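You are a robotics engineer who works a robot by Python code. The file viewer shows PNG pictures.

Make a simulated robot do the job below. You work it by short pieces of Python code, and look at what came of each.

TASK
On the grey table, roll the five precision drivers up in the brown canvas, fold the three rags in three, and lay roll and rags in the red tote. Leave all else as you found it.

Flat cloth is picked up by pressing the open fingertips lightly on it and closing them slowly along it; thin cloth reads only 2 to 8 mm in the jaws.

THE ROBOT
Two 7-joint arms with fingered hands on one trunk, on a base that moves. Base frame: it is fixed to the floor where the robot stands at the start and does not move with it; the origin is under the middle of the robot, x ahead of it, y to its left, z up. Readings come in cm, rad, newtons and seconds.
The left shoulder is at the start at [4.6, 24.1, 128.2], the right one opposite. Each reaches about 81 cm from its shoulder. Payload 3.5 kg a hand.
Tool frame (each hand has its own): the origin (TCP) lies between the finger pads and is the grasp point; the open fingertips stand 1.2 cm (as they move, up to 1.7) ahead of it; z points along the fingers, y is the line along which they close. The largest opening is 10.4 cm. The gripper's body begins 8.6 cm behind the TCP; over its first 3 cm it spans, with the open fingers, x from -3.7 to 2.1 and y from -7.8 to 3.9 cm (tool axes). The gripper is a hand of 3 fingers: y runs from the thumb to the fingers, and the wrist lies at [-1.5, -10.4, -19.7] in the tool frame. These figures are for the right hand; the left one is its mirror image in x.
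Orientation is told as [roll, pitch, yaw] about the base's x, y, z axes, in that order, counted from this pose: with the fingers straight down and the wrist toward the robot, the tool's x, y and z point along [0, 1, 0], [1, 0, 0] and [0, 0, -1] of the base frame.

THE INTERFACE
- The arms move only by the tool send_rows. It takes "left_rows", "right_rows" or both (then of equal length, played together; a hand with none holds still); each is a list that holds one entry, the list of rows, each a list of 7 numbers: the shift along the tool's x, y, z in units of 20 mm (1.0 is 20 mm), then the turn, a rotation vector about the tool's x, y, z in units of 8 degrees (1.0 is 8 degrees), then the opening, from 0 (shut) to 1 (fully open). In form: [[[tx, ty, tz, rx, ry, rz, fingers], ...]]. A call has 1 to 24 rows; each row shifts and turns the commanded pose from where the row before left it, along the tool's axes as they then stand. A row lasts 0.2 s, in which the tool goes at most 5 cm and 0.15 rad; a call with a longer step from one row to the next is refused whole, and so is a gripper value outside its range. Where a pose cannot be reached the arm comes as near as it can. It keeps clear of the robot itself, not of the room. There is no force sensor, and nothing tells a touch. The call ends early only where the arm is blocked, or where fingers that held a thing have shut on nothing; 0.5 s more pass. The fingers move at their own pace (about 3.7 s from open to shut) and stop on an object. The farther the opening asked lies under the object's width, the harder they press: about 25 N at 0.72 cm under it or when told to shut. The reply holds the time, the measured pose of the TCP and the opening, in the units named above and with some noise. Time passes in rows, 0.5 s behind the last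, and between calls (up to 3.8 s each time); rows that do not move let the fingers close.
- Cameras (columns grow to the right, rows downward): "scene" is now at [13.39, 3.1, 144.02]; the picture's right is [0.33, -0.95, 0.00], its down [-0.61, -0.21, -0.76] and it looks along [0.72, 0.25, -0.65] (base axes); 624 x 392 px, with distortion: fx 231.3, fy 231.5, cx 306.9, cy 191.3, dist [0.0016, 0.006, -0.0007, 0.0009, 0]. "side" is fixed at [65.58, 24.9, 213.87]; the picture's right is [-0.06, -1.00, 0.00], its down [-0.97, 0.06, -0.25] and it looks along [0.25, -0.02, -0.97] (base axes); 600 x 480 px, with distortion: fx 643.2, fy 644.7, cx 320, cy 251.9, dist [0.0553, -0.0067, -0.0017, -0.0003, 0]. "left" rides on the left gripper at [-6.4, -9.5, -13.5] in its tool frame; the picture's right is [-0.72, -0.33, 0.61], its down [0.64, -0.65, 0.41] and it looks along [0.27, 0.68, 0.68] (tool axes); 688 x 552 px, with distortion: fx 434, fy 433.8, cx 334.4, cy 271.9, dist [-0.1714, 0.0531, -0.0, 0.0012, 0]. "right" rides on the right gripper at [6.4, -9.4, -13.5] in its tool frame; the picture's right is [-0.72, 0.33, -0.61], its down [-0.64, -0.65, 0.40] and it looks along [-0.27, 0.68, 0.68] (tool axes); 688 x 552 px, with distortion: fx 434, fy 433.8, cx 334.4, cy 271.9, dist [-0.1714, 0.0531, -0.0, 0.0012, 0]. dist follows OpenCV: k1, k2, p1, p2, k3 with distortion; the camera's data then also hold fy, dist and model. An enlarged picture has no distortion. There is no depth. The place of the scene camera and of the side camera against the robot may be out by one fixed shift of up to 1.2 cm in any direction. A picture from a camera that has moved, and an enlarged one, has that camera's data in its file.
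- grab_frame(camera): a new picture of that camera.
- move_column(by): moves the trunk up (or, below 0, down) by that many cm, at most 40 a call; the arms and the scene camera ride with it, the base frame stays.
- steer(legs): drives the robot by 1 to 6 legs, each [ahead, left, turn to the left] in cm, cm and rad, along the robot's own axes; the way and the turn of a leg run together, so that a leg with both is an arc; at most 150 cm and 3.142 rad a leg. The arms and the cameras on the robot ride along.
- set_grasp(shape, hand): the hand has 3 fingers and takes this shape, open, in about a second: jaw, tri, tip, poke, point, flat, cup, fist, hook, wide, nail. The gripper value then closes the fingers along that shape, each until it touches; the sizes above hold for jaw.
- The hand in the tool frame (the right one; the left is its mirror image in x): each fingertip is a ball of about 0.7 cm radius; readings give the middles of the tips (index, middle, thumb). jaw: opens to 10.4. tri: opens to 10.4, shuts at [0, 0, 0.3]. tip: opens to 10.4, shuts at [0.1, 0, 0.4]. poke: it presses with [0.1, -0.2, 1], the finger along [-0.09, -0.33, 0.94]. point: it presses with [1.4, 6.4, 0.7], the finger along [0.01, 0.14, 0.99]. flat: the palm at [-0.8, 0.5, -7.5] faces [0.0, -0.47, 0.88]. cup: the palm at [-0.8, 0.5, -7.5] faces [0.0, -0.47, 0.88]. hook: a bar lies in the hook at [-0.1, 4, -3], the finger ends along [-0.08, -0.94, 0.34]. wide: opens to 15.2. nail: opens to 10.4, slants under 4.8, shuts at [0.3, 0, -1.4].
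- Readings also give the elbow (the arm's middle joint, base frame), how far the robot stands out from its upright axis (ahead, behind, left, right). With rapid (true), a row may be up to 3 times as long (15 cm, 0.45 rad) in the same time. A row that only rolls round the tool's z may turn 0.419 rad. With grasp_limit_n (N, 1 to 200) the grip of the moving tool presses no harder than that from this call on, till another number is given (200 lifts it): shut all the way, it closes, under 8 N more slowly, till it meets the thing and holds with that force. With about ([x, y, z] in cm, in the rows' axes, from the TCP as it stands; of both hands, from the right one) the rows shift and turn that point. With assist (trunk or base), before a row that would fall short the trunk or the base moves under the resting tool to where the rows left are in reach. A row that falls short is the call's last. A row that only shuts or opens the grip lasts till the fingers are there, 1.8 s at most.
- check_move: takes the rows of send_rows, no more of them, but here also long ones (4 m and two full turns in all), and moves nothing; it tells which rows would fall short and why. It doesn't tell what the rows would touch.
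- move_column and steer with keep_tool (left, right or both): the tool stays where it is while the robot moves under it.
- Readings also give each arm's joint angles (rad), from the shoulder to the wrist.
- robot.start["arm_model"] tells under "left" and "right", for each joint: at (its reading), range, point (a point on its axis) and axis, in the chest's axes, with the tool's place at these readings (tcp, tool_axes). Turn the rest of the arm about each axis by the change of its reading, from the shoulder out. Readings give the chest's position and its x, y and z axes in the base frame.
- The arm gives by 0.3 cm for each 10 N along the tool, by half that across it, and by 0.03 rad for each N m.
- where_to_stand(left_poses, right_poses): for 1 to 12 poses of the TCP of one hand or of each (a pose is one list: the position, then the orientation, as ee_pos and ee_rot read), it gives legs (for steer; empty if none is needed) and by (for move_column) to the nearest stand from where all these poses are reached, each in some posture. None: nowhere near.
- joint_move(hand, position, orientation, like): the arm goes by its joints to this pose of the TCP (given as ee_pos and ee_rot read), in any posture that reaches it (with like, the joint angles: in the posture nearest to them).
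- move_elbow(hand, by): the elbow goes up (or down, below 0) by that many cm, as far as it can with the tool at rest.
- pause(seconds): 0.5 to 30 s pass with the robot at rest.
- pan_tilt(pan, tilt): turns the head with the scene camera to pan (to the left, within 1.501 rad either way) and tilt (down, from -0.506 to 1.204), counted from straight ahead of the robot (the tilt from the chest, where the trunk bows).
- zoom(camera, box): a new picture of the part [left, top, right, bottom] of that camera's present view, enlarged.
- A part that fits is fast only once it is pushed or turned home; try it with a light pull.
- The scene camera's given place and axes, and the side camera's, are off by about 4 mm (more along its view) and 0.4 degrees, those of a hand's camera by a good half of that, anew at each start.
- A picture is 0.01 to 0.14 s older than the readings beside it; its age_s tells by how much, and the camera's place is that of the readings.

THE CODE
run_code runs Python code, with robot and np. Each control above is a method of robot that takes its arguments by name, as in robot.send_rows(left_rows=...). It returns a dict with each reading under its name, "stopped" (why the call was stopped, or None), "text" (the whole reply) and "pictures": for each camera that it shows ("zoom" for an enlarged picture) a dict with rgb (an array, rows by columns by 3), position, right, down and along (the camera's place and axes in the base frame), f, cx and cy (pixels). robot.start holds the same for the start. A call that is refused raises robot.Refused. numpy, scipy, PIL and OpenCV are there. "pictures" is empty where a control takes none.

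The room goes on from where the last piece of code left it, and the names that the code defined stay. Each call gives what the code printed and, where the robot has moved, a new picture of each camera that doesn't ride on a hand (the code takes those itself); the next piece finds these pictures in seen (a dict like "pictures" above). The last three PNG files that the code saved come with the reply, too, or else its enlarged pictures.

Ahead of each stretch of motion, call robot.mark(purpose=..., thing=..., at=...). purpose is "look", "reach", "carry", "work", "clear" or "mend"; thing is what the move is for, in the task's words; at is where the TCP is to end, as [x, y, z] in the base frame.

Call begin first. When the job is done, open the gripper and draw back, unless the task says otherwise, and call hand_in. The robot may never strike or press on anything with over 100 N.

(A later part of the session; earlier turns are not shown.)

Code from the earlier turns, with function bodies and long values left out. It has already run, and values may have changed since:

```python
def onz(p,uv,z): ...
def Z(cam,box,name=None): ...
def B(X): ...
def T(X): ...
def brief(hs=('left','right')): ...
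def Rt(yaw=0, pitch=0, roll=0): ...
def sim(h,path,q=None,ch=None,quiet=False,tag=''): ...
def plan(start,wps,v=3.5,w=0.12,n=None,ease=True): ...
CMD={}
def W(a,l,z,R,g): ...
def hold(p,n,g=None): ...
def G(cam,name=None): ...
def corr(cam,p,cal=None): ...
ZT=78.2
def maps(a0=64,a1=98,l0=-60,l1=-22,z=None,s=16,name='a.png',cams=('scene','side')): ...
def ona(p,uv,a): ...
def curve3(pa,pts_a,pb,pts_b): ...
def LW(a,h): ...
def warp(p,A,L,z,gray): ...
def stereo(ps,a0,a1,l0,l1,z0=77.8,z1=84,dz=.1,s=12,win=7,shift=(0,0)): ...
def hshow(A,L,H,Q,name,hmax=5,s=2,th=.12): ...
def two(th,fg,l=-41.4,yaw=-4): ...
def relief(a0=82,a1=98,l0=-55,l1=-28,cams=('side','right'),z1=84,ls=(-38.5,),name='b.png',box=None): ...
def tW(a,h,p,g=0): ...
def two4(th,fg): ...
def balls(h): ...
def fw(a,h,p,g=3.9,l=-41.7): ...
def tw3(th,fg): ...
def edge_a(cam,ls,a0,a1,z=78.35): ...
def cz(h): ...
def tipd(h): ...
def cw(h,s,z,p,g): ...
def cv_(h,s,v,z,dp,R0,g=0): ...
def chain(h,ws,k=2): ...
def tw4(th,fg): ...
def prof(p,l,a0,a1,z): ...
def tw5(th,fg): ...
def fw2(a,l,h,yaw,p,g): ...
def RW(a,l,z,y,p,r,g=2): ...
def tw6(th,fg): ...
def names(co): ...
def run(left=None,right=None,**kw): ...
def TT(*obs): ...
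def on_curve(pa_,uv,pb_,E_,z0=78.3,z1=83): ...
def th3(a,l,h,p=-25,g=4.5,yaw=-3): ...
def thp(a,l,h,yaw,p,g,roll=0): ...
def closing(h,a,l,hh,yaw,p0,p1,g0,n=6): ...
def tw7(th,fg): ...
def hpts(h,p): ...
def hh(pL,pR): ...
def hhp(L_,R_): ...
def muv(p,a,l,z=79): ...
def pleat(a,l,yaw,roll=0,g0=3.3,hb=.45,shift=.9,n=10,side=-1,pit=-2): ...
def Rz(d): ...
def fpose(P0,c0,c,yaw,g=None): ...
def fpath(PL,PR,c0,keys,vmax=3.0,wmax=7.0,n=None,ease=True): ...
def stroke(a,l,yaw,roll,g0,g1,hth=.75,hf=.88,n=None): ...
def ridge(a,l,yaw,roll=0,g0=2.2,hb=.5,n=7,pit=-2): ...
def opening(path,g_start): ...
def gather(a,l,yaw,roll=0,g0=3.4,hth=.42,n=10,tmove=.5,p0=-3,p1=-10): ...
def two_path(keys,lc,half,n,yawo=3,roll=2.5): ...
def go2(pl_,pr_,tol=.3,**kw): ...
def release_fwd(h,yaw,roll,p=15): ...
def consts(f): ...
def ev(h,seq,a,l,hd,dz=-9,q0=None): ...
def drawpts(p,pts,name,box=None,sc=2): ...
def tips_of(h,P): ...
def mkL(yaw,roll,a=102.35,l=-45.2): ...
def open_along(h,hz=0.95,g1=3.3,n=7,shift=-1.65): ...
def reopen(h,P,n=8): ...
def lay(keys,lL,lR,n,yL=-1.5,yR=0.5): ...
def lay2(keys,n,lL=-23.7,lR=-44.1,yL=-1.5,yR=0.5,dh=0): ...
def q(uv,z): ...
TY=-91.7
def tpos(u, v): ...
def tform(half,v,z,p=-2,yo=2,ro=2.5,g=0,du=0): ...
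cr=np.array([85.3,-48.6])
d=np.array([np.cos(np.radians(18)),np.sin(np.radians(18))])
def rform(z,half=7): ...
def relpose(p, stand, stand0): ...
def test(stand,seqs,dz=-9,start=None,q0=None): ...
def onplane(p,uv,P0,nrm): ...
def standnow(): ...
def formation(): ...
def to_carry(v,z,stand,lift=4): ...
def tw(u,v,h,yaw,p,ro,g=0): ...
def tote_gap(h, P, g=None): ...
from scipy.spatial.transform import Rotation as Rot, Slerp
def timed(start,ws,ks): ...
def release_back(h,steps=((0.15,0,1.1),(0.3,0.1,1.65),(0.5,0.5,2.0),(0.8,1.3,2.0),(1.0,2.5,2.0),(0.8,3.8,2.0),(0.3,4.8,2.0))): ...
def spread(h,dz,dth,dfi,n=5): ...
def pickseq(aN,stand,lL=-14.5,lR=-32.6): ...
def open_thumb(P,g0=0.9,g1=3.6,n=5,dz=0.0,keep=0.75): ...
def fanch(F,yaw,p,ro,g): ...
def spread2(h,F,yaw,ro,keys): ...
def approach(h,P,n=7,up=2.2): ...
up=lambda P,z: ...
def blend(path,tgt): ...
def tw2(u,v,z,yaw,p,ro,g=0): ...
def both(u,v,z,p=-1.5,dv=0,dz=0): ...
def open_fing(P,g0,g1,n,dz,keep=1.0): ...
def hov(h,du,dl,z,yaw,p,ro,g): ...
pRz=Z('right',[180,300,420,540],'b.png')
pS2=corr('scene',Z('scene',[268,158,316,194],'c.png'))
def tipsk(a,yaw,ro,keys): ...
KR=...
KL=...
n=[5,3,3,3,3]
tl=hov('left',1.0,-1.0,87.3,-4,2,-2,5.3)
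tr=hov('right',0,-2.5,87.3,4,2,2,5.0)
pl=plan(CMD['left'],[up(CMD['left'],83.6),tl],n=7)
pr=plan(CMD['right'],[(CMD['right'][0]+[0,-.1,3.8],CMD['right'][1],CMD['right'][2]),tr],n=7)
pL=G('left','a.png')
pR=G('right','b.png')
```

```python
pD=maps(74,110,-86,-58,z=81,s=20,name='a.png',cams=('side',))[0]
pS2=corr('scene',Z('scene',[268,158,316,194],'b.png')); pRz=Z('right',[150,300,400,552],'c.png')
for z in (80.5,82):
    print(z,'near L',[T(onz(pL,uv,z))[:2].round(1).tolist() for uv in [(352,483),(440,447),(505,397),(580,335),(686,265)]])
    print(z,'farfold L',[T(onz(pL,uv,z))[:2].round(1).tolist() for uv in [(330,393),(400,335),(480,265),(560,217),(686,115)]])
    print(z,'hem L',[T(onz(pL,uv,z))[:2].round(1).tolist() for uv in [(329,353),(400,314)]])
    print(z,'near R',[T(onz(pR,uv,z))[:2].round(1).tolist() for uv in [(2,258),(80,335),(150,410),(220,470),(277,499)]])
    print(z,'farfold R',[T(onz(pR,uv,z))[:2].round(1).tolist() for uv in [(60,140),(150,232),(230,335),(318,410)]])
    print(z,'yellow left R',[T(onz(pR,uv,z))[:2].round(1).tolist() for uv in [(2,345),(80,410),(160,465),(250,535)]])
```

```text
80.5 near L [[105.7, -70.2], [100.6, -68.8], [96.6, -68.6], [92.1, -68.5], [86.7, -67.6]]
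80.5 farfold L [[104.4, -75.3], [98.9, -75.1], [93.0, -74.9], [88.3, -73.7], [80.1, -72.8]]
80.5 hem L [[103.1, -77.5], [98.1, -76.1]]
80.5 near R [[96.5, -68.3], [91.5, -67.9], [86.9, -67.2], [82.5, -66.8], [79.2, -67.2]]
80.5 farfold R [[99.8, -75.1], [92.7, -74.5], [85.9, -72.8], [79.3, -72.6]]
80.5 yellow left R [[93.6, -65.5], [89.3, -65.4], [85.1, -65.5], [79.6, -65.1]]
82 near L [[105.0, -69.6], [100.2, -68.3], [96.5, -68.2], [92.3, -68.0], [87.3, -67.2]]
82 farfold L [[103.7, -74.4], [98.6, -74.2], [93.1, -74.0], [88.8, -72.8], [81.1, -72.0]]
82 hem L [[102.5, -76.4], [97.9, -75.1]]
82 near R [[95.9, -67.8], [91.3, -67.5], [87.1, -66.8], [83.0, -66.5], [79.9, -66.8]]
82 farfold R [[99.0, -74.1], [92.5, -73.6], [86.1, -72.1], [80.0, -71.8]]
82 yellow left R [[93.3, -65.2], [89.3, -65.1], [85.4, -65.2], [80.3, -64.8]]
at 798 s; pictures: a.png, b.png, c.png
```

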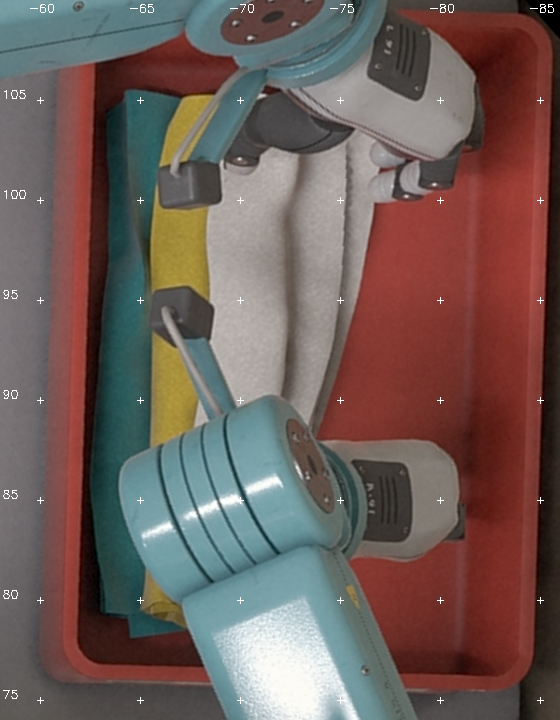

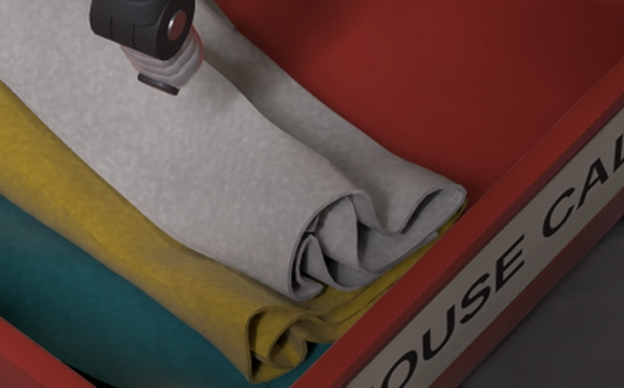

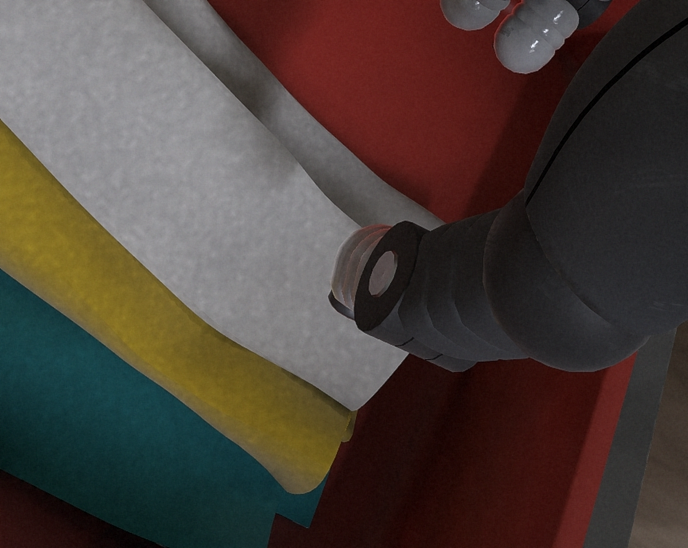

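```python
print(TT((pS2,(352,191)),(pRz,(408,350))),TT((pS2,(292,285)),(pRz,(355,411))))
KR=tipsk(83.7,TY+7,3,[((-71.1,85.2),(-68.2,84.8)),((-71.1,81.9),(-68.2,81.5)),((-71.1,79.55),(-68.2,79.55))])
KL=tipsk(98.6,TY-6,-3,[((-73.3,84.8),(-69.9,84.4)),((-73.3,81.7),(-69.9,81.3)),((-73.3,79.5),(-69.9,79.5))])
for h,K in (('left',KL),('right',KR)):
    for p in K: print(h,p[0].round(1),round(p[2],1),np.round(tips_of(h,p),1).tolist(),tote_gap(h,p))
robot.mark(purpose='mend',thing='white rag',at=B([91.2,-70.6,79.9]).tolist())
pl=plan(CMD['left'],[KL[0]],n=7); pr=plan(CMD['right'],[KR[0]],n=7)
ok=go2(pl,pr)
print(balls('left'),balls('right'))
pL=G('left','a.png'); pR=G('right','b.png'); pS=corr('scene',Z('scene',[212,125,316,205],'c.png'))
```

```text
[ 79.66 -68.79   4.98] [ 79.75 -67.01   3.6 ]
left [ 98.9 -71.6  84.9] 1.9 [[98.0, -73.2, 84.8], [99.7, -73.4, 84.8], [99.1, -69.9, 84.4]] 5.3
left [ 98.9 -71.6  81.8] 1.9 [[98.0, -73.2, 81.7], [99.7, -73.4, 81.7], [99.1, -69.9, 81.3]] 4.0
left [ 98.9 -71.6  79.8] 1.9 [[98.0, -73.2, 79.5], [99.7, -73.4, 79.5], [99.1, -69.9, 79.5]] 3.5
right [ 83.5 -69.6  85.3] 1.4 [[84.3, -71.0, 85.2], [82.6, -71.2, 85.2], [83.4, -68.2, 84.8]] 4.1
right [ 83.5 -69.6  82. ] 1.4 [[84.3, -71.0, 81.9], [82.6, -71.2, 81.9], [83.4, -68.2, 81.5]] 2.6
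right [ 83.5 -69.6  79.9] 1.4 [[84.3, -71.0, 79.6], [82.6, -71.2, 79.5], [83.4, -68.2, 79.6]] 2.9
 right 7 rows err 0.02 lim 0.22(j2) {'wall': 9.4, 'back': 34.9, 'table': 16.8, 'tote': 9.8} q [ 1.31 -0.19 -1.66  1.23  0.43 -1.76  2.01] el [ 55. -68. 108.]
 left 7 rows err 0.01 lim 0.93(j2) {'wall': 15.7, 'back': 17.8, 'table': 16.6, 'tote': 9.6} q [ 1.12  0.59 -1.06  1.17  1.45 -0.78 -0.47] el [ 96. -32. 106.]
hh (1.5, 8, 8)
left at [ 98.86 -71.61  84.87] err [ 0.   -0.05 -0.05] rot [-0.  -0.  -0.2] w 2.26
right at [ 83.55 -69.61  85.32] err [ 0.01 -0.02 -0.  ] rot [ 0.  -0.1  0. ] w 2.0
[3.54 3.69] [3.   3.18]
[[97.93, -73.35, 6.58], [99.64, -73.63, 6.51], [99.03, -70.01, 6.11]] [[84.33, -71.13, 7.24], [82.57, -71.37, 7.01], [83.42, -68.33, 6.63]]
at 800 s; pictures: scene, side, a.png, b.png, c.png
```

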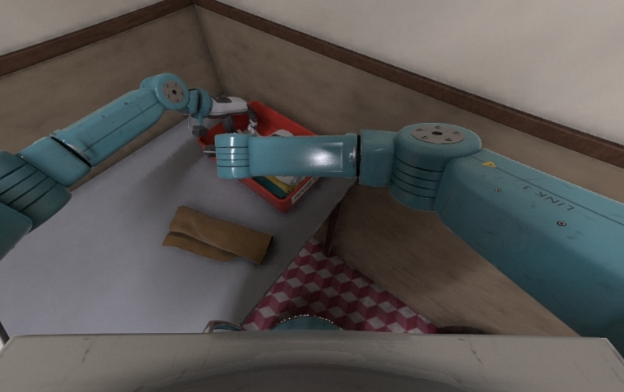

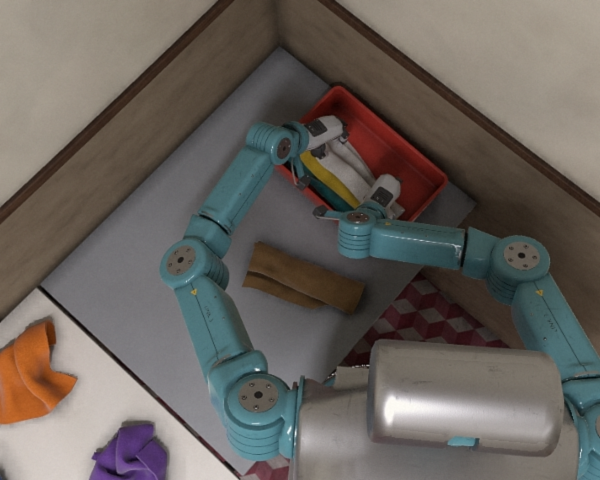

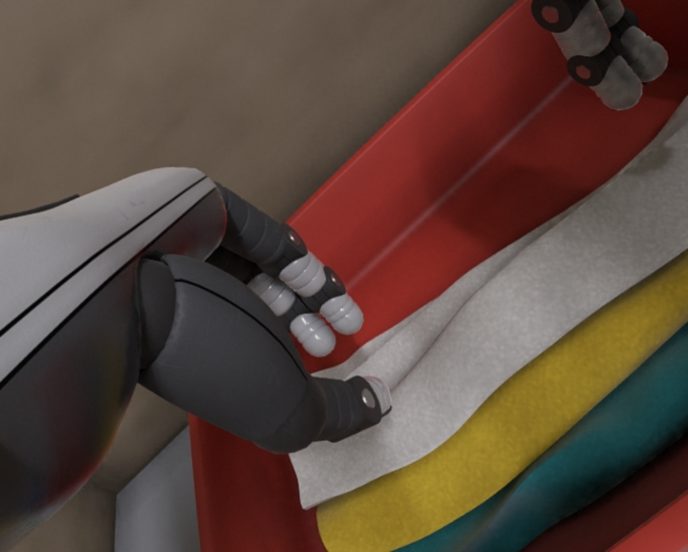

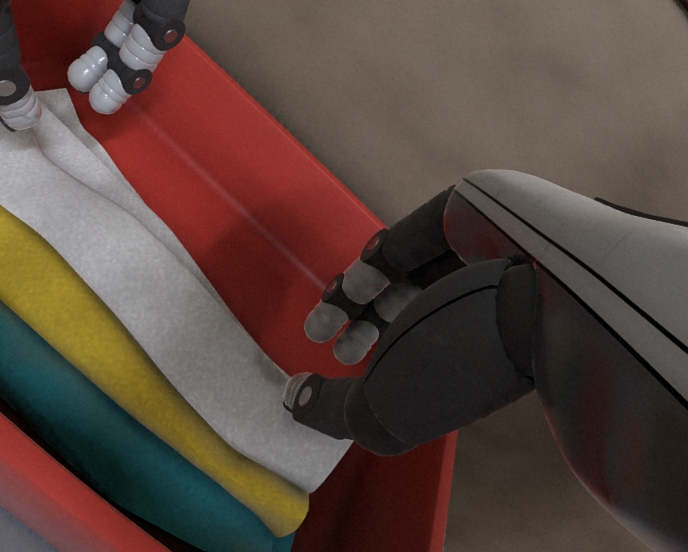

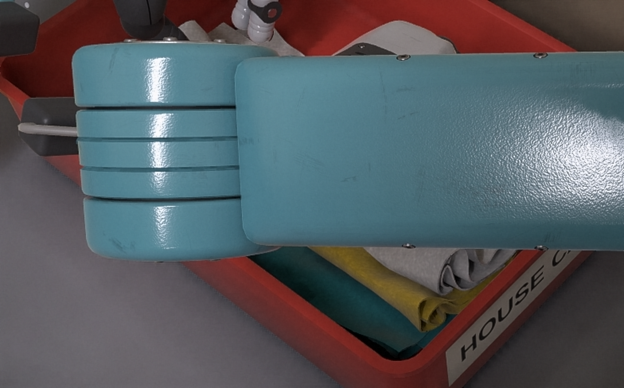

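```python
sh=lambda P,d:(P[0]+np.array(d),P[1],P[2])
KL=[sh(p,[0,-.15,0]) for p in KL]; KR=[sh(p,[0,-.1,0]) for p in KR]
pl=timed(CMD['left'],KL[1:],[4,4]); pr=timed(CMD['right'],KR[1:],[4,4])
ok=go2(pl,pr)
print(balls('left'),balls('right'))
pL=G('left','a.png'); pR=G('right','b.png'); Z('scene',[262,150,318,200],'c.png');
```

```text
right 8 rows err 0.02 lim 0.20(j2) {'wall': 11.3, 'back': 35.5, 'table': 12.5, 'tote': 5.5} q [ 1.23 -0.18 -1.64  1.1   0.47 -1.59  1.97] el [ 54. -67. 105.]
 left 8 rows err 0.01 lim 0.86(j2) {'wall': 16.4, 'back': 17.8, 'table': 12.5, 'tote': 5.5} q [ 1.13  0.46 -1.1   0.95  1.43 -0.81 -0.54] el [ 94. -35. 105.]
hh (2.1, 8, 8)
left at [ 98.79 -71.85  80.23] err [-0.06 -0.11  0.4 ] rot [ 0.2 -0.2 -0. ] w 2.0
right at [ 83.66 -69.81  80.38] err [ 0.12 -0.07  0.5 ] rot [-0.2 -0.2  0. ] w 1.41
[3.4  3.58] [2.97 3.08]
[[97.99, -73.39, 1.75], [99.63, -73.67, 1.65], [99.03, -70.15, 1.71]] [[84.41, -71.28, 1.86], [82.73, -71.4, 1.81], [83.57, -68.44, 1.79]]
at 803 s; pictures: scene, side, a.png, b.png, c.png
```

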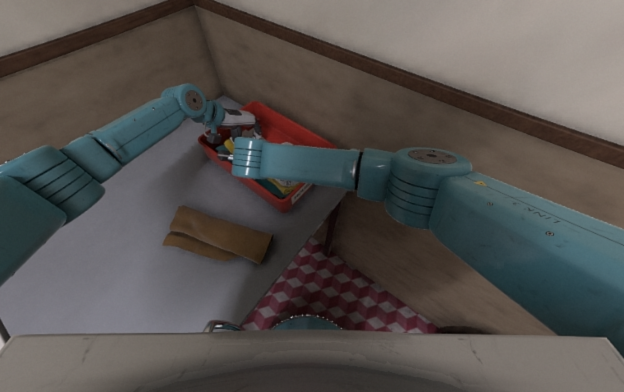

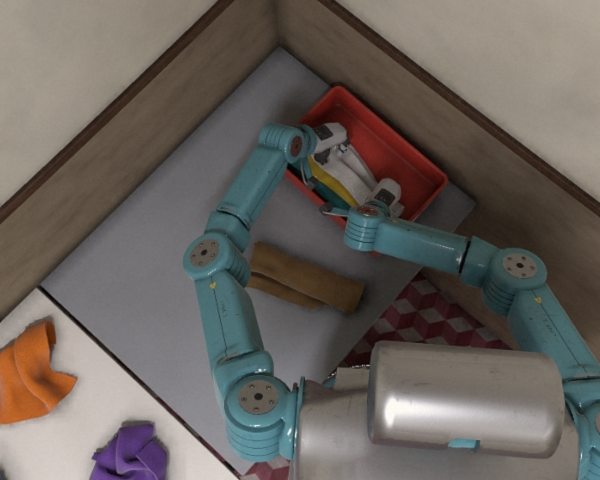

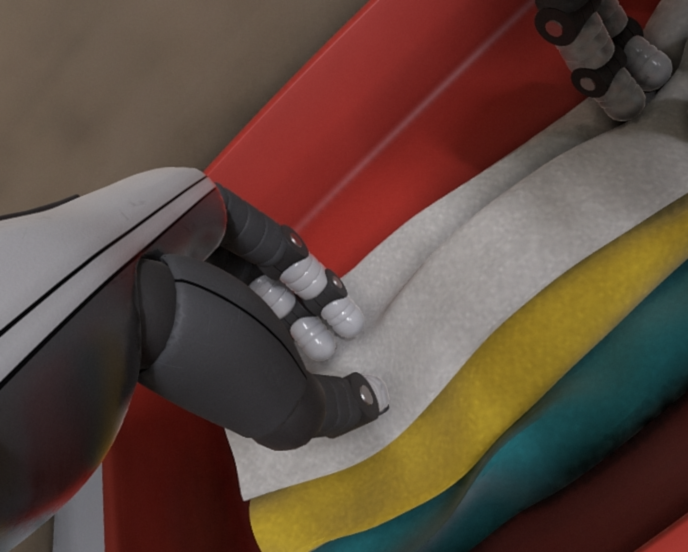

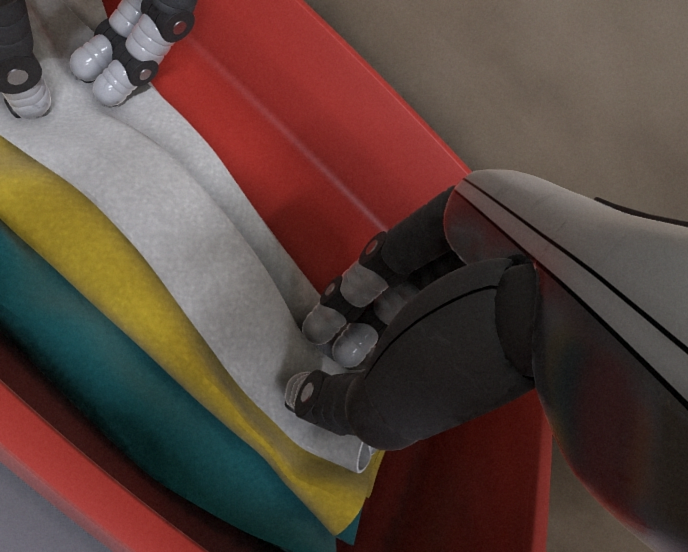

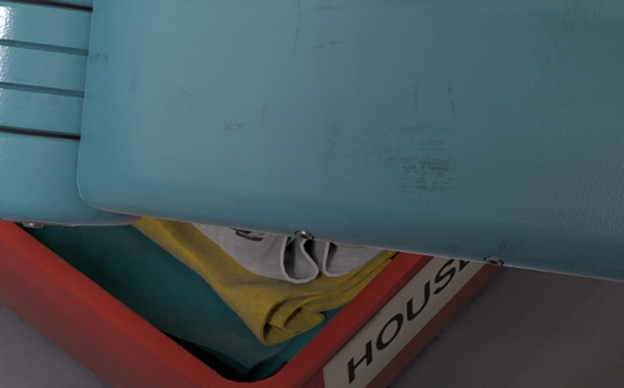

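```python
def opn(P,dg,tfrac,n,dz=0.0):
    y=P[1][:,1].copy(); y[2]=0; y/=np.linalg.norm(y)
    return [(P[0]+y*(0.5-tfrac)*dg*i/n+[0,0,dz*min(1,2*i/n)],P[1],P[2]+dg*i/n) for i in range(1,n+1)]
pl=opn(CMD['left'],2.4,.68,8,.12); pr=opn(CMD['right'],2.6,.68,8,.17)
pl+=hold(pl[-1],1); pr+=hold(pr[-1],1)
print(tote_gap('left',pl[-1]),tote_gap('right',pr[-1]))
robot.mark(purpose='work',thing='white rag',at=B([91.2,-70.3,80]).tolist())
ok=go2(pl,pr)
print(balls('left'),balls('right'))
pL=G('left','a.png'); pR=G('right','b.png'); maps(74,110,-86,-58,z=80.4,s=20,name='c.png',cams=('side',));
```

```text
3.5 2.2
 right 9 rows err 0.00 lim 0.22(j2) {'wall': 12.2, 'back': 35.5, 'table': 12.6, 'tote': 5.6} q [ 1.18 -0.18 -1.57  1.1   0.39 -1.61  1.93] el [ 54. -66. 105.]
 left 9 rows err 0.01 lim 0.86(j2) {'wall': 16.5, 'back': 18.1, 'table': 12.6, 'tote': 5.6} q [ 1.12  0.47 -1.09  0.96  1.43 -0.82 -0.54] el [ 94. -35. 105.]
hh (2.1, 8, 8)
left at [ 98.8  -71.49  80.24] err [-0.11 -0.17  0.29] rot [ 0.2 -0.1  0.1] w 4.4
right at [ 83.6  -69.36  80.27] err [ 0.1  -0.1   0.22] rot [ 0.2 -0.3 -0.1] w 4.11
[5.93 6.1 ] [5.65 5.79]
[[97.79, -74.18, 1.85], [99.48, -74.53, 1.66], [99.28, -68.44, 1.64]] [[84.44, -71.96, 1.81], [82.76, -72.18, 1.69], [83.37, -66.42, 1.61]]
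at 808 s; pictures: scene, side, a.png, b.png, c.png
```

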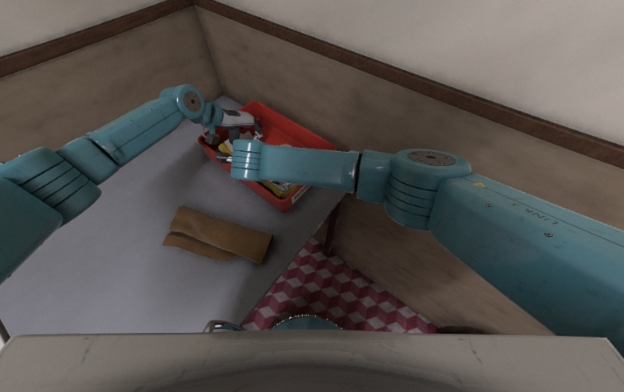

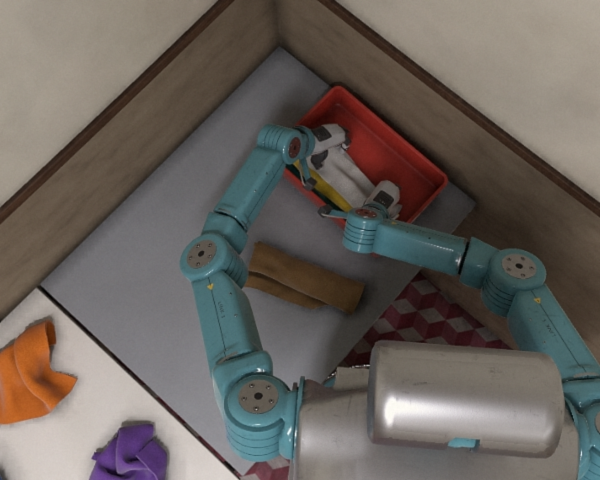

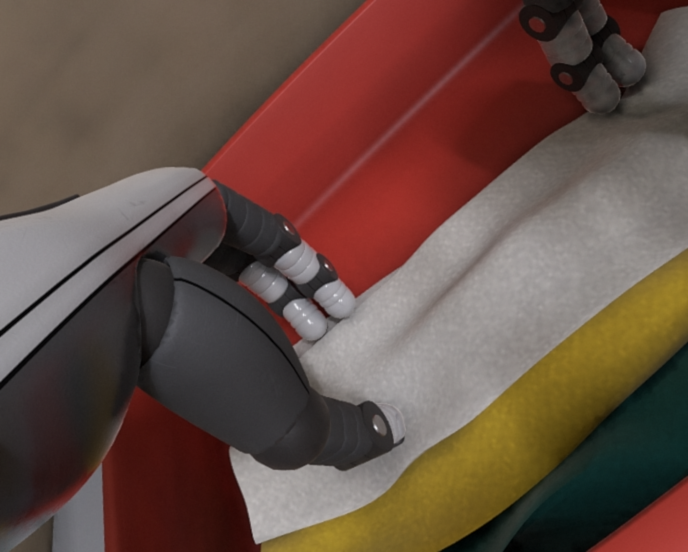

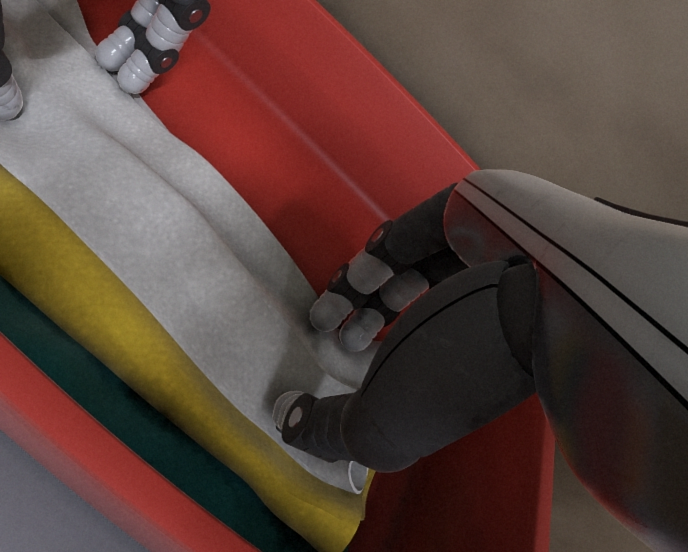

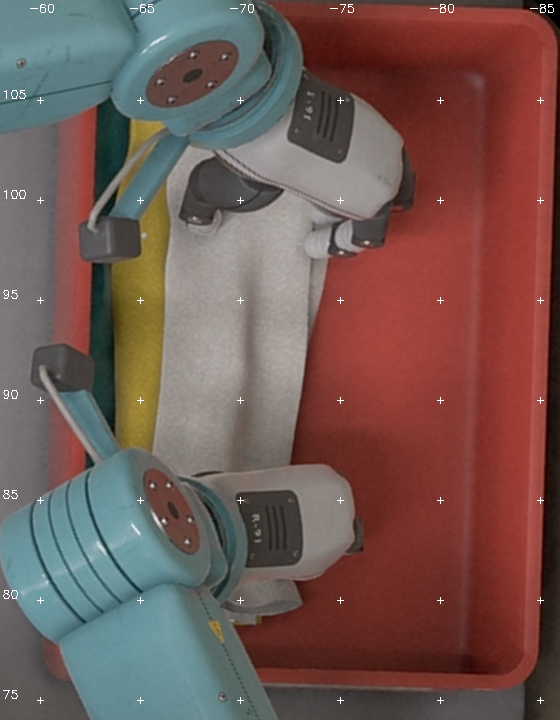

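```python
robot.mark(purpose='clear',thing='white rag',at=B([91.5,-71,88]).tolist())
tl=hov('left',0.8,-0.8,88.2,-5,0,-2.5,4.6); tr=hov('right',0.3,-2.0,88.2,6,0,2.5,4.6)
pl=plan(CMD['left'],[up(CMD['left'],83.8),tl],n=7); pr=plan(CMD['right'],[up(CMD['right'],83.8),tr],n=7)
print(min(tote_gap('left',p) for p in pl),min(tote_gap('right',p) for p in pr))
ok=go2(pl,pr)
pL=G('left','a.png'); pR=G('right','b.png'); pS=corr('scene',Z('scene',[200,122,320,212],'c.png'))
```

```text
3.8 2.2
 right 7 rows err 0.02 lim 0.23(j2) {'wall': 9.6, 'back': 34.9, 'table': 13.4, 'tote': 6.4} q [ 1.32 -0.13 -1.44  1.22  0.51 -1.75  1.84] el [ 54. -69. 108.]
 left 7 rows err 0.01 lim 0.89(j2) {'wall': 15.5, 'back': 17.7, 'table': 13.3, 'tote': 6.3} q [ 1.27  0.51 -1.11  1.07  1.38 -0.99 -0.36] el [ 96. -35. 109.]
hh (1.7, 8, 8)
left at [ 99.67 -72.2   88.15] err [-0.04 -0.09 -0.05] rot [ 0.1 -0.1 -0.1] w 4.48
right at [ 83.83 -71.33  88.21] err [ 0.03 -0.06  0.01] rot [-0.1 -0.1  0.1] w 4.4
[6.03 6.22] [6.12 6.2 ]
at 810 s; pictures: scene, side, a.png, b.png, c.png
```

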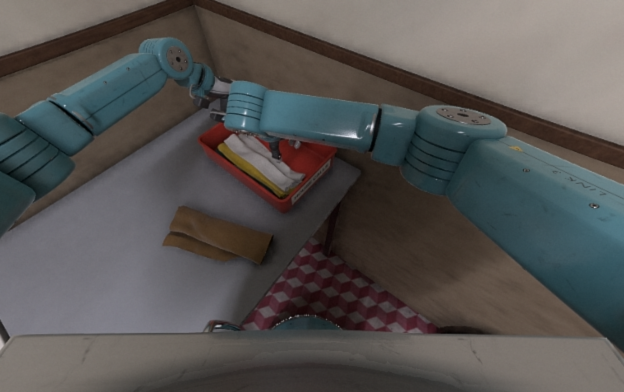

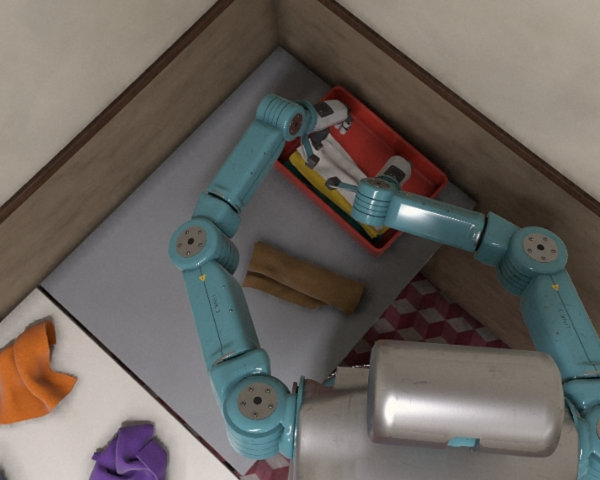

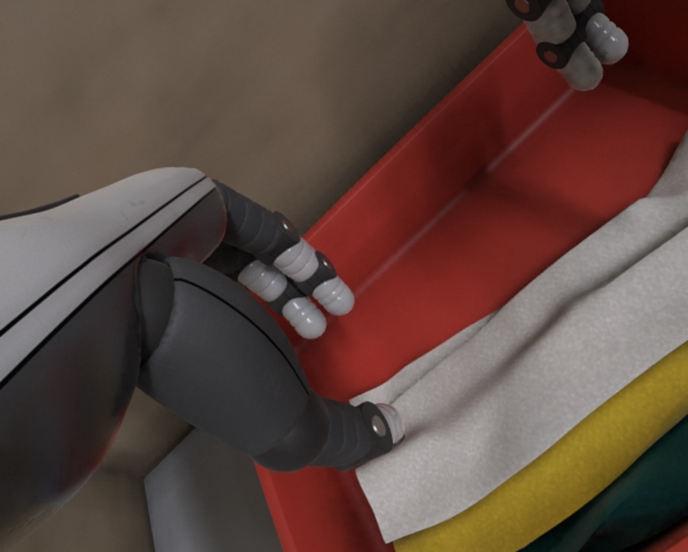

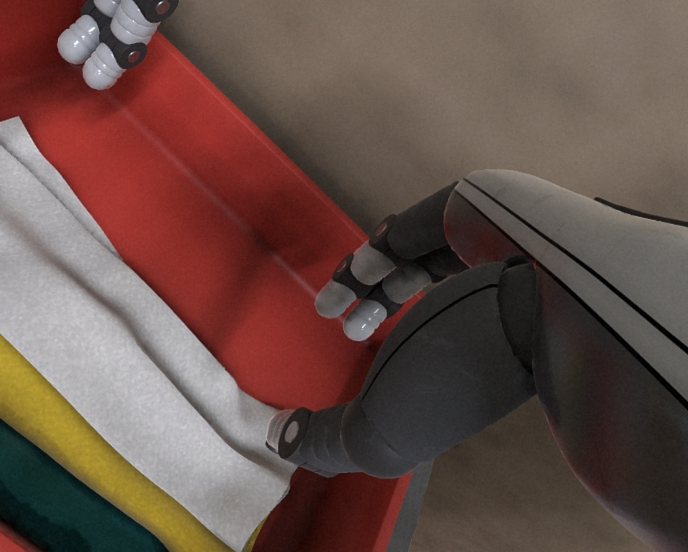

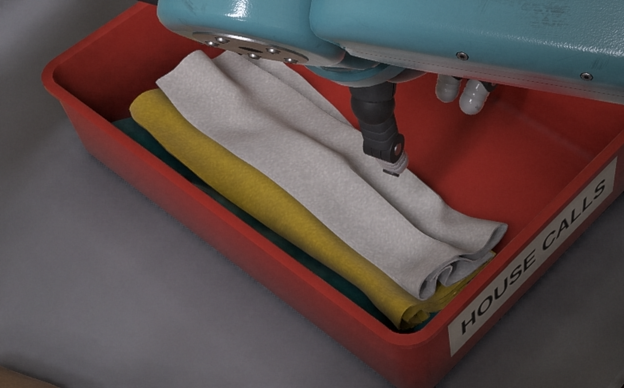

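```python
maps(74,110,-86,-58,z=80.8,s=20,name='a.png',cams=('side',))
pS2=corr('scene',Z('scene',[262,158,314,197],'b.png'))
maps(68,102,-60,-34,z=ZT+2,s=20,name='c.png',cams=('scene','side'))
for z in (80.5,81.5):
    print(z,'near L',[T(onz(pL,uv,z))[:2].round(1).tolist() for uv in [(385,542),(460,515),(540,452),(620,392),(686,342)]])
    print(z,'farfold L',[T(onz(pL,uv,z))[:2].round(1).tolist() for uv in [(420,378),(500,312),(570,250),(645,196),(686,135)]])
    print(z,'near R',[T(onz(pR,uv,z))[:2].round(1).tolist() for uv in [(2,333),(80,425),(160,488),(235,549)]])
    print(z,'farfold R',[T(onz(pR,uv,z))[:2].round(1).tolist() for uv in [(2,148),(120,258),(180,320),(240,385)]])
```

```text
80.5 near L [[105.7, -67.7], [101.6, -66.6], [96.9, -66.6], [92.5, -66.3], [89.0, -66.0]]
80.5 farfold L [[99.3, -73.4], [93.7, -73.1], [88.8, -72.9], [84.3, -72.1], [80.2, -72.9]]
80.5 near R [[94.5, -66.2], [89.2, -65.4], [84.7, -65.3], [80.0, -65.0]]
80.5 farfold R [[102.2, -73.0], [93.5, -73.0], [89.0, -72.6], [84.2, -71.9]]
81.5 near L [[105.2, -67.5], [101.3, -66.4], [96.8, -66.4], [92.6, -66.1], [89.3, -65.8]]
81.5 farfold L [[99.1, -72.9], [93.7, -72.6], [89.1, -72.4], [84.8, -71.7], [80.9, -72.4]]
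81.5 near R [[94.2, -66.0], [89.2, -65.2], [84.9, -65.1], [80.4, -64.8]]
81.5 farfold R [[101.6, -72.5], [93.3, -72.4], [89.0, -72.1], [84.5, -71.4]]
at 810 s; pictures: a.png, b.png, c.png
```

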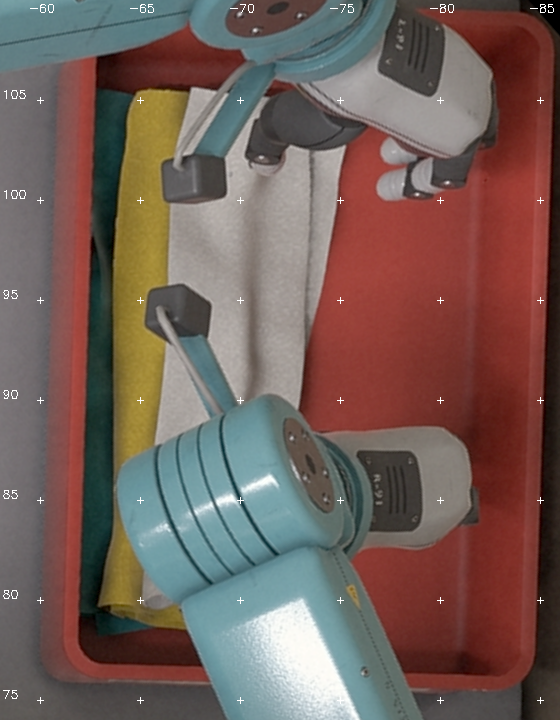

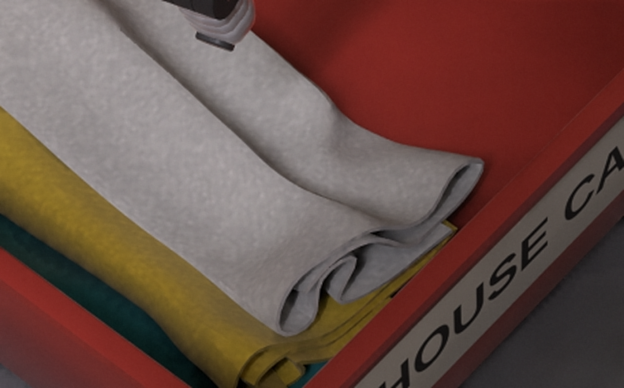

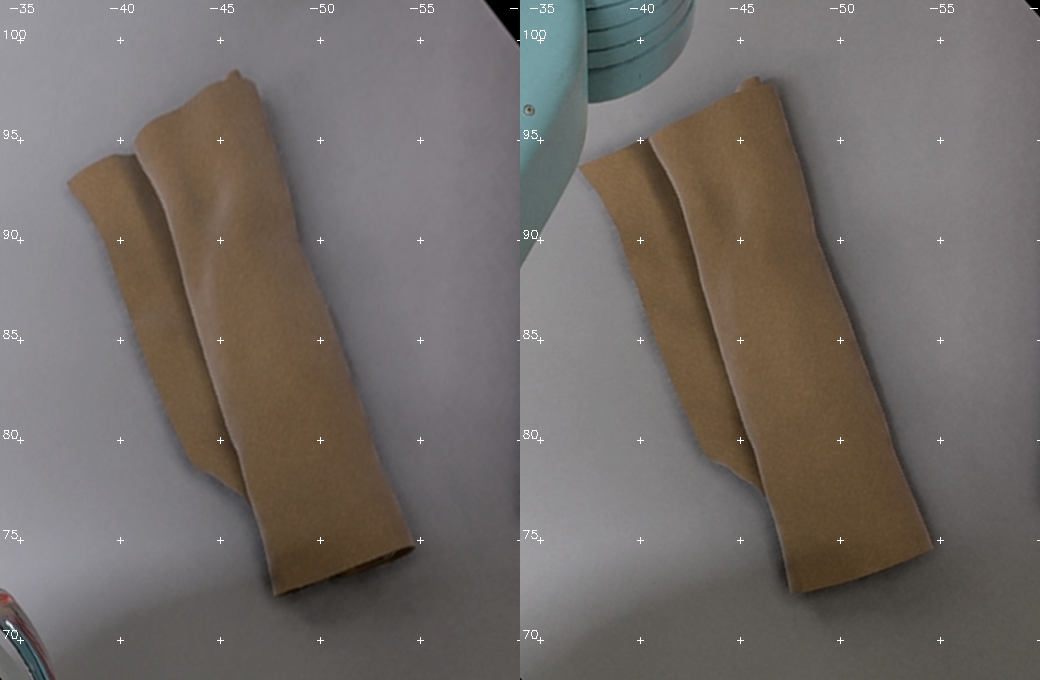

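```python
pS=corr('scene',Z('scene',[155,195,285,277],'a.png')); pS2=corr('scene',Z('scene',[240,225,290,270],'b.png')); pD=corr('side',Z('side',[235,225,375,337],'c.png'))
print(cr,d)
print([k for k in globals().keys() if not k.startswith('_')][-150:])
```

```text
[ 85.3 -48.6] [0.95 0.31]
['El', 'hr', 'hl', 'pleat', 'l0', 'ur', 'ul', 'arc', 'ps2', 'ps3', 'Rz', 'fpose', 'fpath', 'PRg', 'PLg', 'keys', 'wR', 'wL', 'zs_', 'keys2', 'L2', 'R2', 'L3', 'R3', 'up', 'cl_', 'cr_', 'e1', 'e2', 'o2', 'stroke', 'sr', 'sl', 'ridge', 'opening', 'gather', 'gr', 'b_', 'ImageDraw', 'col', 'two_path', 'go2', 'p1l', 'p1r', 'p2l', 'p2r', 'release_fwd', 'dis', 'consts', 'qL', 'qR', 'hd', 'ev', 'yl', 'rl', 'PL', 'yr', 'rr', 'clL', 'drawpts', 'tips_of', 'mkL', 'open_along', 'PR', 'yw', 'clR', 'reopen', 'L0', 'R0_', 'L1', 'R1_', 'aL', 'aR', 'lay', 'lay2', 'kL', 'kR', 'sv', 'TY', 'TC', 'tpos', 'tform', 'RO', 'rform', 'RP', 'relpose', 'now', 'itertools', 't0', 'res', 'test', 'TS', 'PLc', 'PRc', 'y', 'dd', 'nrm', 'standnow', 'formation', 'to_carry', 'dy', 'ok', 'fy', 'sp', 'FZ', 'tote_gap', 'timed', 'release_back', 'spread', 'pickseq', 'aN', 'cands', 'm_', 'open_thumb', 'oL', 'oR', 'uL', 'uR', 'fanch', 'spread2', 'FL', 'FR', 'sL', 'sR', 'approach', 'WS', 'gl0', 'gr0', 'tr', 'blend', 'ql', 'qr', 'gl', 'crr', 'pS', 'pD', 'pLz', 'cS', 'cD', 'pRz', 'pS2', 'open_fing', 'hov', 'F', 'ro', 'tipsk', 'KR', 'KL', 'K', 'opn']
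at 810 s; pictures: a.png, b.png, c.png
```

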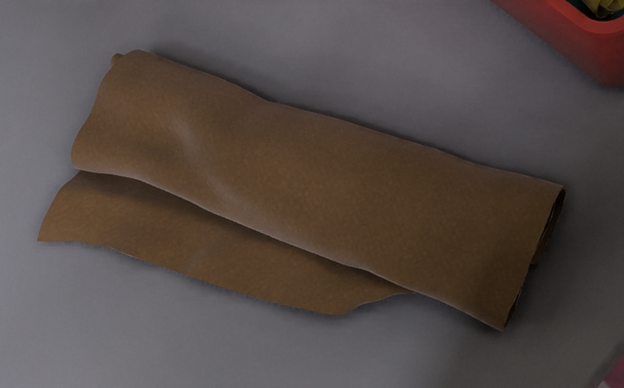

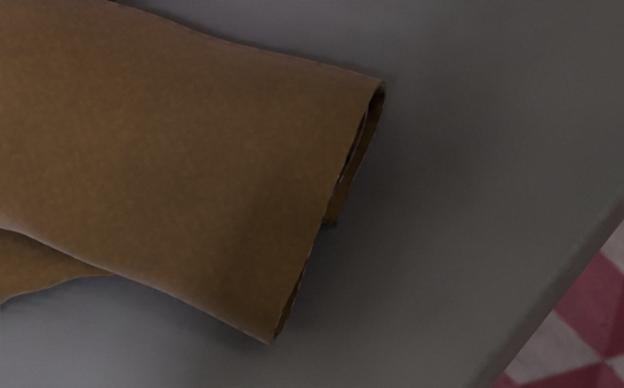

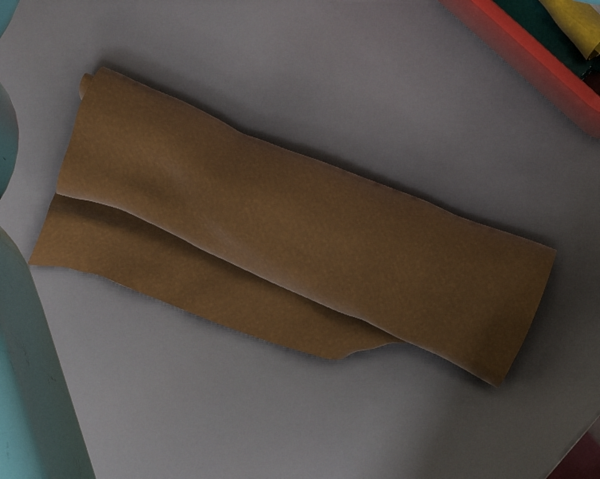

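```python
cr=np.array([85.0,-47.4]); d=np.array([np.cos(np.radians(18)),np.sin(np.radians(18))])
def rform2(z,half=7,g=8.6,dv=0,pit=-1.5,yo=6,ro=3):
    nrm=np.array([-d[1],d[0]]); a=cr+half*d+dv*nrm; b=cr-half*d+dv*nrm
    return W(a[0],a[1],z,Rt(-72-yo,pit,-ro),g),W(b[0],b[1],z,Rt(-72+yo,pit,ro),g)
H=rform2(84.6); print(hh(*H), H[0][0],H[1][0])
def mid(P,Q,s,z):
    sl=Slerp([0,1],Rot.from_matrix([P[1],Q[1]])); p=P[0]+(Q[0]-P[0])*s; p=np.array([p[0],p[1],z]); return (p,sl([s]).as_matrix()[0],P[2]+(Q[2]-P[2])*s)
pl=plan(CMD['left'],[mid(CMD['left'],H[0],.35,88.8),mid(CMD['left'],H[0],.75,88.0),H[0]],n=12)
pr=plan(CMD['right'],[mid(CMD['right'],H[1],.35,88.8),mid(CMD['right'],H[1],.75,88.0),H[1]],n=12)
for p,q in zip(pl,pr): print(np.round(tips_of('left',p)[0],1),np.round(tips_of('right',q)[0],1),hh(p,q)[0],round(p[2],1))
sim('left',pl); sim('right',pr);
```

```text
(0.3, 8, 8) [ 91.66 -45.24  84.6 ] [ 78.34 -49.56  84.6 ]
[ 98.4 -73.9  88. ] [ 84.4 -73.3  88. ] 1.6 4.8
[ 97.9 -72.   88.2] [ 84.1 -71.7  88.2] 1.5 5.1
[ 97.2 -69.6  88.4] [ 83.7 -69.7  88.4] 1.3 5.5
[ 96.5 -67.2  88.5] [ 83.3 -67.7  88.5] 1.1 5.9
[ 95.8 -64.8  88.4] [ 82.9 -65.7  88.4] 0.9 6.3
[ 95.1 -62.3  88.3] [ 82.6 -63.6  88.3] 0.8 6.7
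[ 94.5 -59.9  88.1] [ 82.2 -61.6  88.1] 0.7 7.0
[ 93.9 -57.5  87.9] [ 81.9 -59.6  87.8] 0.5 7.4
[ 93.3 -55.2  87.4] [ 81.6 -57.8  87.3] 0.4 7.8
[ 92.7 -52.9  86.3] [ 81.3 -56.   86.2] 0.3 8.2
[ 92.3 -51.2  85.1] [ 81.1 -54.6  85.1] 0.3 8.4
[ 92.1 -50.3  84.4] [ 80.9 -53.9  84.4] 0.3 8.6
 left 12 rows err 0.01 lim 0.20(j4) {'wall': 16.7, 'back': 18.2, 'table': 17.4, 'tote': 14.4} q [ 0.74  1.43 -1.17  2.31  0.65 -0.66  0.77] el [ 97.  -8. 114.]
 right 12 rows err 0.02 lim 0.05(j6) {'wall': 9.0, 'back': 35.3, 'table': 17.4, 'tote': 14.4} q [ 1.18 -0.3  -1.75  1.64  0.47 -1.94  2.1 ] el [ 56. -64. 105.]
at 810 s; pictures: none, as the robot has not moved
```

```python
H=rform2(84.6,half=7.2)
pl=plan(CMD['left'],[mid(CMD['left'],H[0],.35,88.8),mid(CMD['left'],H[0],.75,88.0),H[0]],n=12)
pr=plan(CMD['right'],[mid(CMD['right'],H[1],.35,88.8),mid(CMD['right'],H[1],.75,88.0),H[1]],n=12)
robot.mark(purpose='reach',thing='canvas roll',at=B([85,-47.4,79.2]).tolist())
ok=go2(pl,pr)
pL=G('left','a.png'); pR=G('right','b.png'); maps(74,110,-86,-58,z=80.8,s=20,name='c.png',cams=('side',)); brief()
```

```text
right 12 rows err 0.02 lim 0.05(j6) {'wall': 9.0, 'back': 35.3, 'table': 17.4, 'tote': 14.4} q [ 1.18 -0.29 -1.75  1.65  0.47 -1.94  2.11] el [ 56. -64. 105.]
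 left 12 rows err 0.01 lim 0.21(j4) {'wall': 16.7, 'back': 18.2, 'table': 17.4, 'tote': 14.4} q [ 0.74  1.44 -1.17  2.3   0.66 -0.66  0.77] el [ 97.  -8. 114.]
hh (0.7, 8, 8)
left at [ 91.72 -45.26  84.61] err [-0.13 -0.09  0.01] rot [ 0.2 -0.   0.1] w 8.62
right at [ 78.2  -49.67  84.57] err [ 0.05 -0.05 -0.03] rot [ 0.2 -0.1  0.2] w 8.81
[10.16 10.23] [10.08 10.09]
left T [ 91.72 -45.26  84.61] rpy [ -2.9  -1.3 -77.9] w 8.62 elbow [ 97.  -8. 114.] q [0.712, 1.429, -1.143, 2.309, 0.658, -0.672, 0.764] tips [[-0.62, 4.98, 0.4], [1.05, 5.02, 0.48], [0.0, -5.16, 0.34]]
right T [ 78.2  -49.67  84.57] rpy [  3.2  -1.4 -65.8] w 8.81 elbow [ 55. -63. 103.] q [1.117, -0.279, -1.705, 1.655, 0.389, -1.963, 2.039] tips [[0.64, 5.01, 0.36], [-1.09, 4.98, 0.37], [-0.04, -5.05, 0.25]]
t 812.8 base [ 46.96 -31.22] -52.8 chest [ 49.97 -35.38 119.39] bow 7.9 out [46.0, 24.0, 60.0, 31.0] stopped None
at 813 s; pictures: scene, side, a.png, b.png, c.png
```

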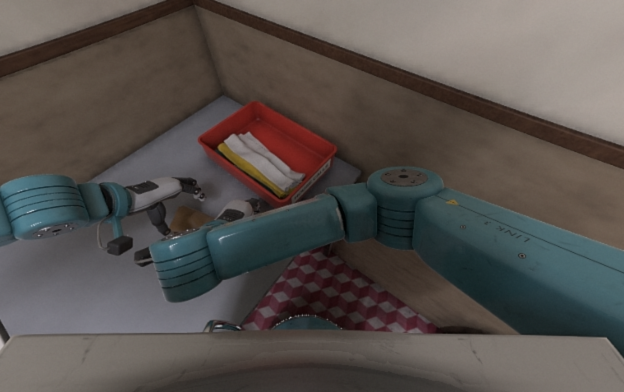

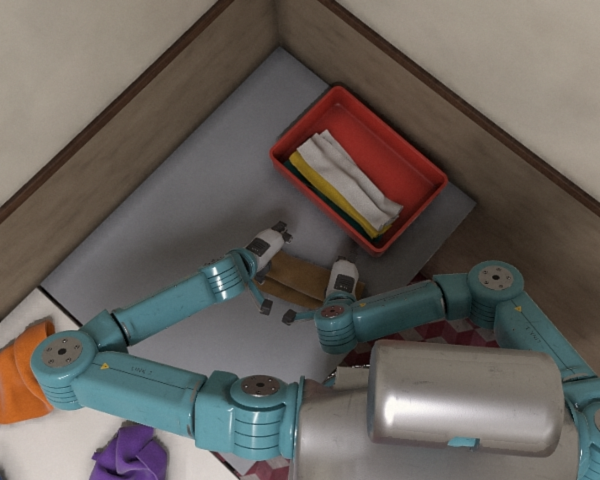

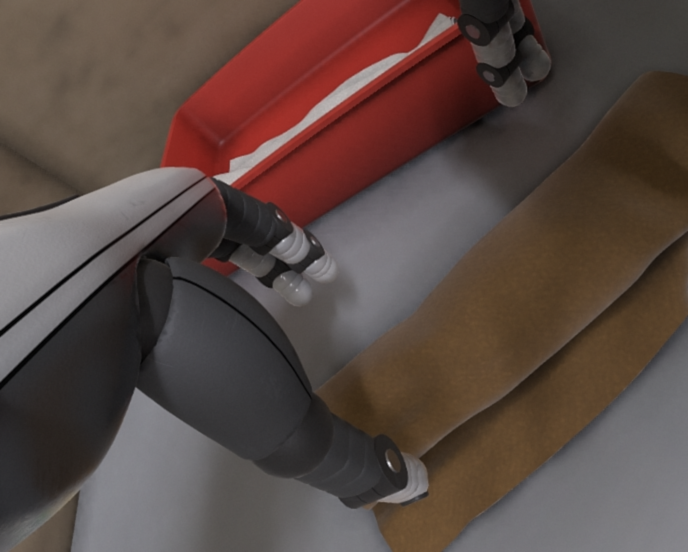

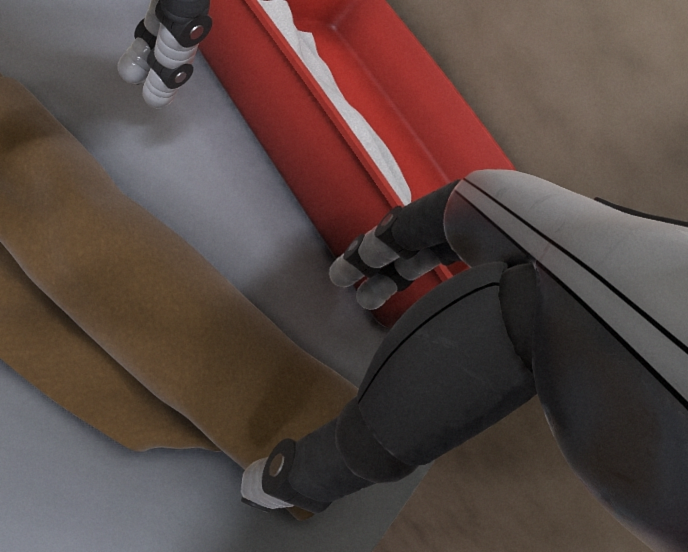

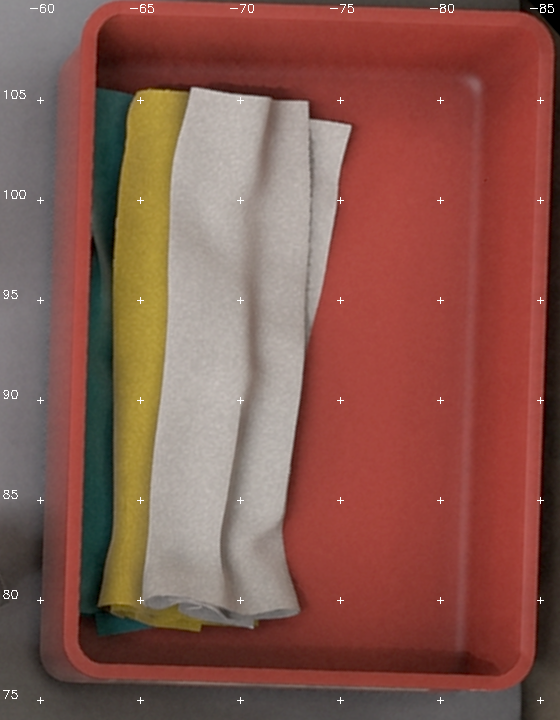

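```python
nrm=np.array([-d[1],d[0]])
uvr=lambda p:(round(float((p[:2]-cr)@d),1),round(float((p[:2]-cr)@nrm),1))
for z in (79.3,80.3):
    print(z,'L left',[uvr(T(onz(pL,uv,z))) for uv in [(420,457),(500,400),(570,340),(640,275),(686,232)]])
    print(z,'L right',[uvr(T(onz(pL,uv,z))) for uv in [(318,390),(410,318),(480,240),(570,158),(645,73)]])
    print(z,'R left',[uvr(T(onz(pR,uv,z))) for uv in [(2,243),(70,315),(160,395),(240,464),(300,518)]])
    print(z,'R right',[uvr(T(onz(pR,uv,z))) for uv in [(22,85),(115,188),(220,275),(290,338),(357,388)]])
print('tail',[uvr(T(onz(pL,uv,78.4))) for uv in [(445,548),(520,480),(640,375),(686,315)]],[uvr(T(onz(pR,uv,78.4))) for uv in [(2,362),(70,412),(135,450),(220,450)]])
for h in ('left','right'): print(h,[uvr(np.array(b)) for b in balls(h)])
```

```text
79.3 L left [(8.2, 3.0), (3.8, 3.2), (-0.1, 3.3), (-4.2, 3.2), (-6.8, 3.3)]
79.3 L right [(11.3, -3.7), (4.7, -3.2), (-0.8, -3.9), (-7.2, -3.7), (-13.6, -4.3)]
79.3 R left [(5.8, 3.1), (1.5, 3.4), (-3.6, 3.4), (-8.3, 3.5), (-12.1, 3.8)]
79.3 R right [(12.9, -3.6), (5.2, -3.0), (-1.8, -3.6), (-6.9, -3.6), (-11.8, -4.1)]
80.3 L left [(7.9, 3.3), (3.7, 3.6), (-0.0, 3.6), (-3.8, 3.6), (-6.4, 3.6)]
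80.3 L right [(10.8, -3.0), (4.6, -2.5), (-0.7, -3.1), (-6.7, -3.0), (-12.8, -3.6)]
80.3 R left [(5.4, 3.5), (1.3, 3.7), (-3.5, 3.7), (-8.0, 3.8), (-11.6, 4.1)]
80.3 R right [(12.1, -2.8), (4.8, -2.3), (-1.9, -2.8), (-6.7, -2.9), (-11.3, -3.4)]
tail [(9.7, 6.5), (5.3, 6.1), (-1.2, 6.0), (-4.2, 5.4)] [(2.1, 6.4), (-1.3, 6.1), (-4.3, 5.6), (-7.4, 3.2)]
left [(5.9, -4.9), (7.6, -5.2), (7.6, 5.1)]
right [(-6.0, -5.0), (-7.7, -5.1), (-7.7, 4.9)]
at 813 s; pictures: none, as the robot has not moved
```

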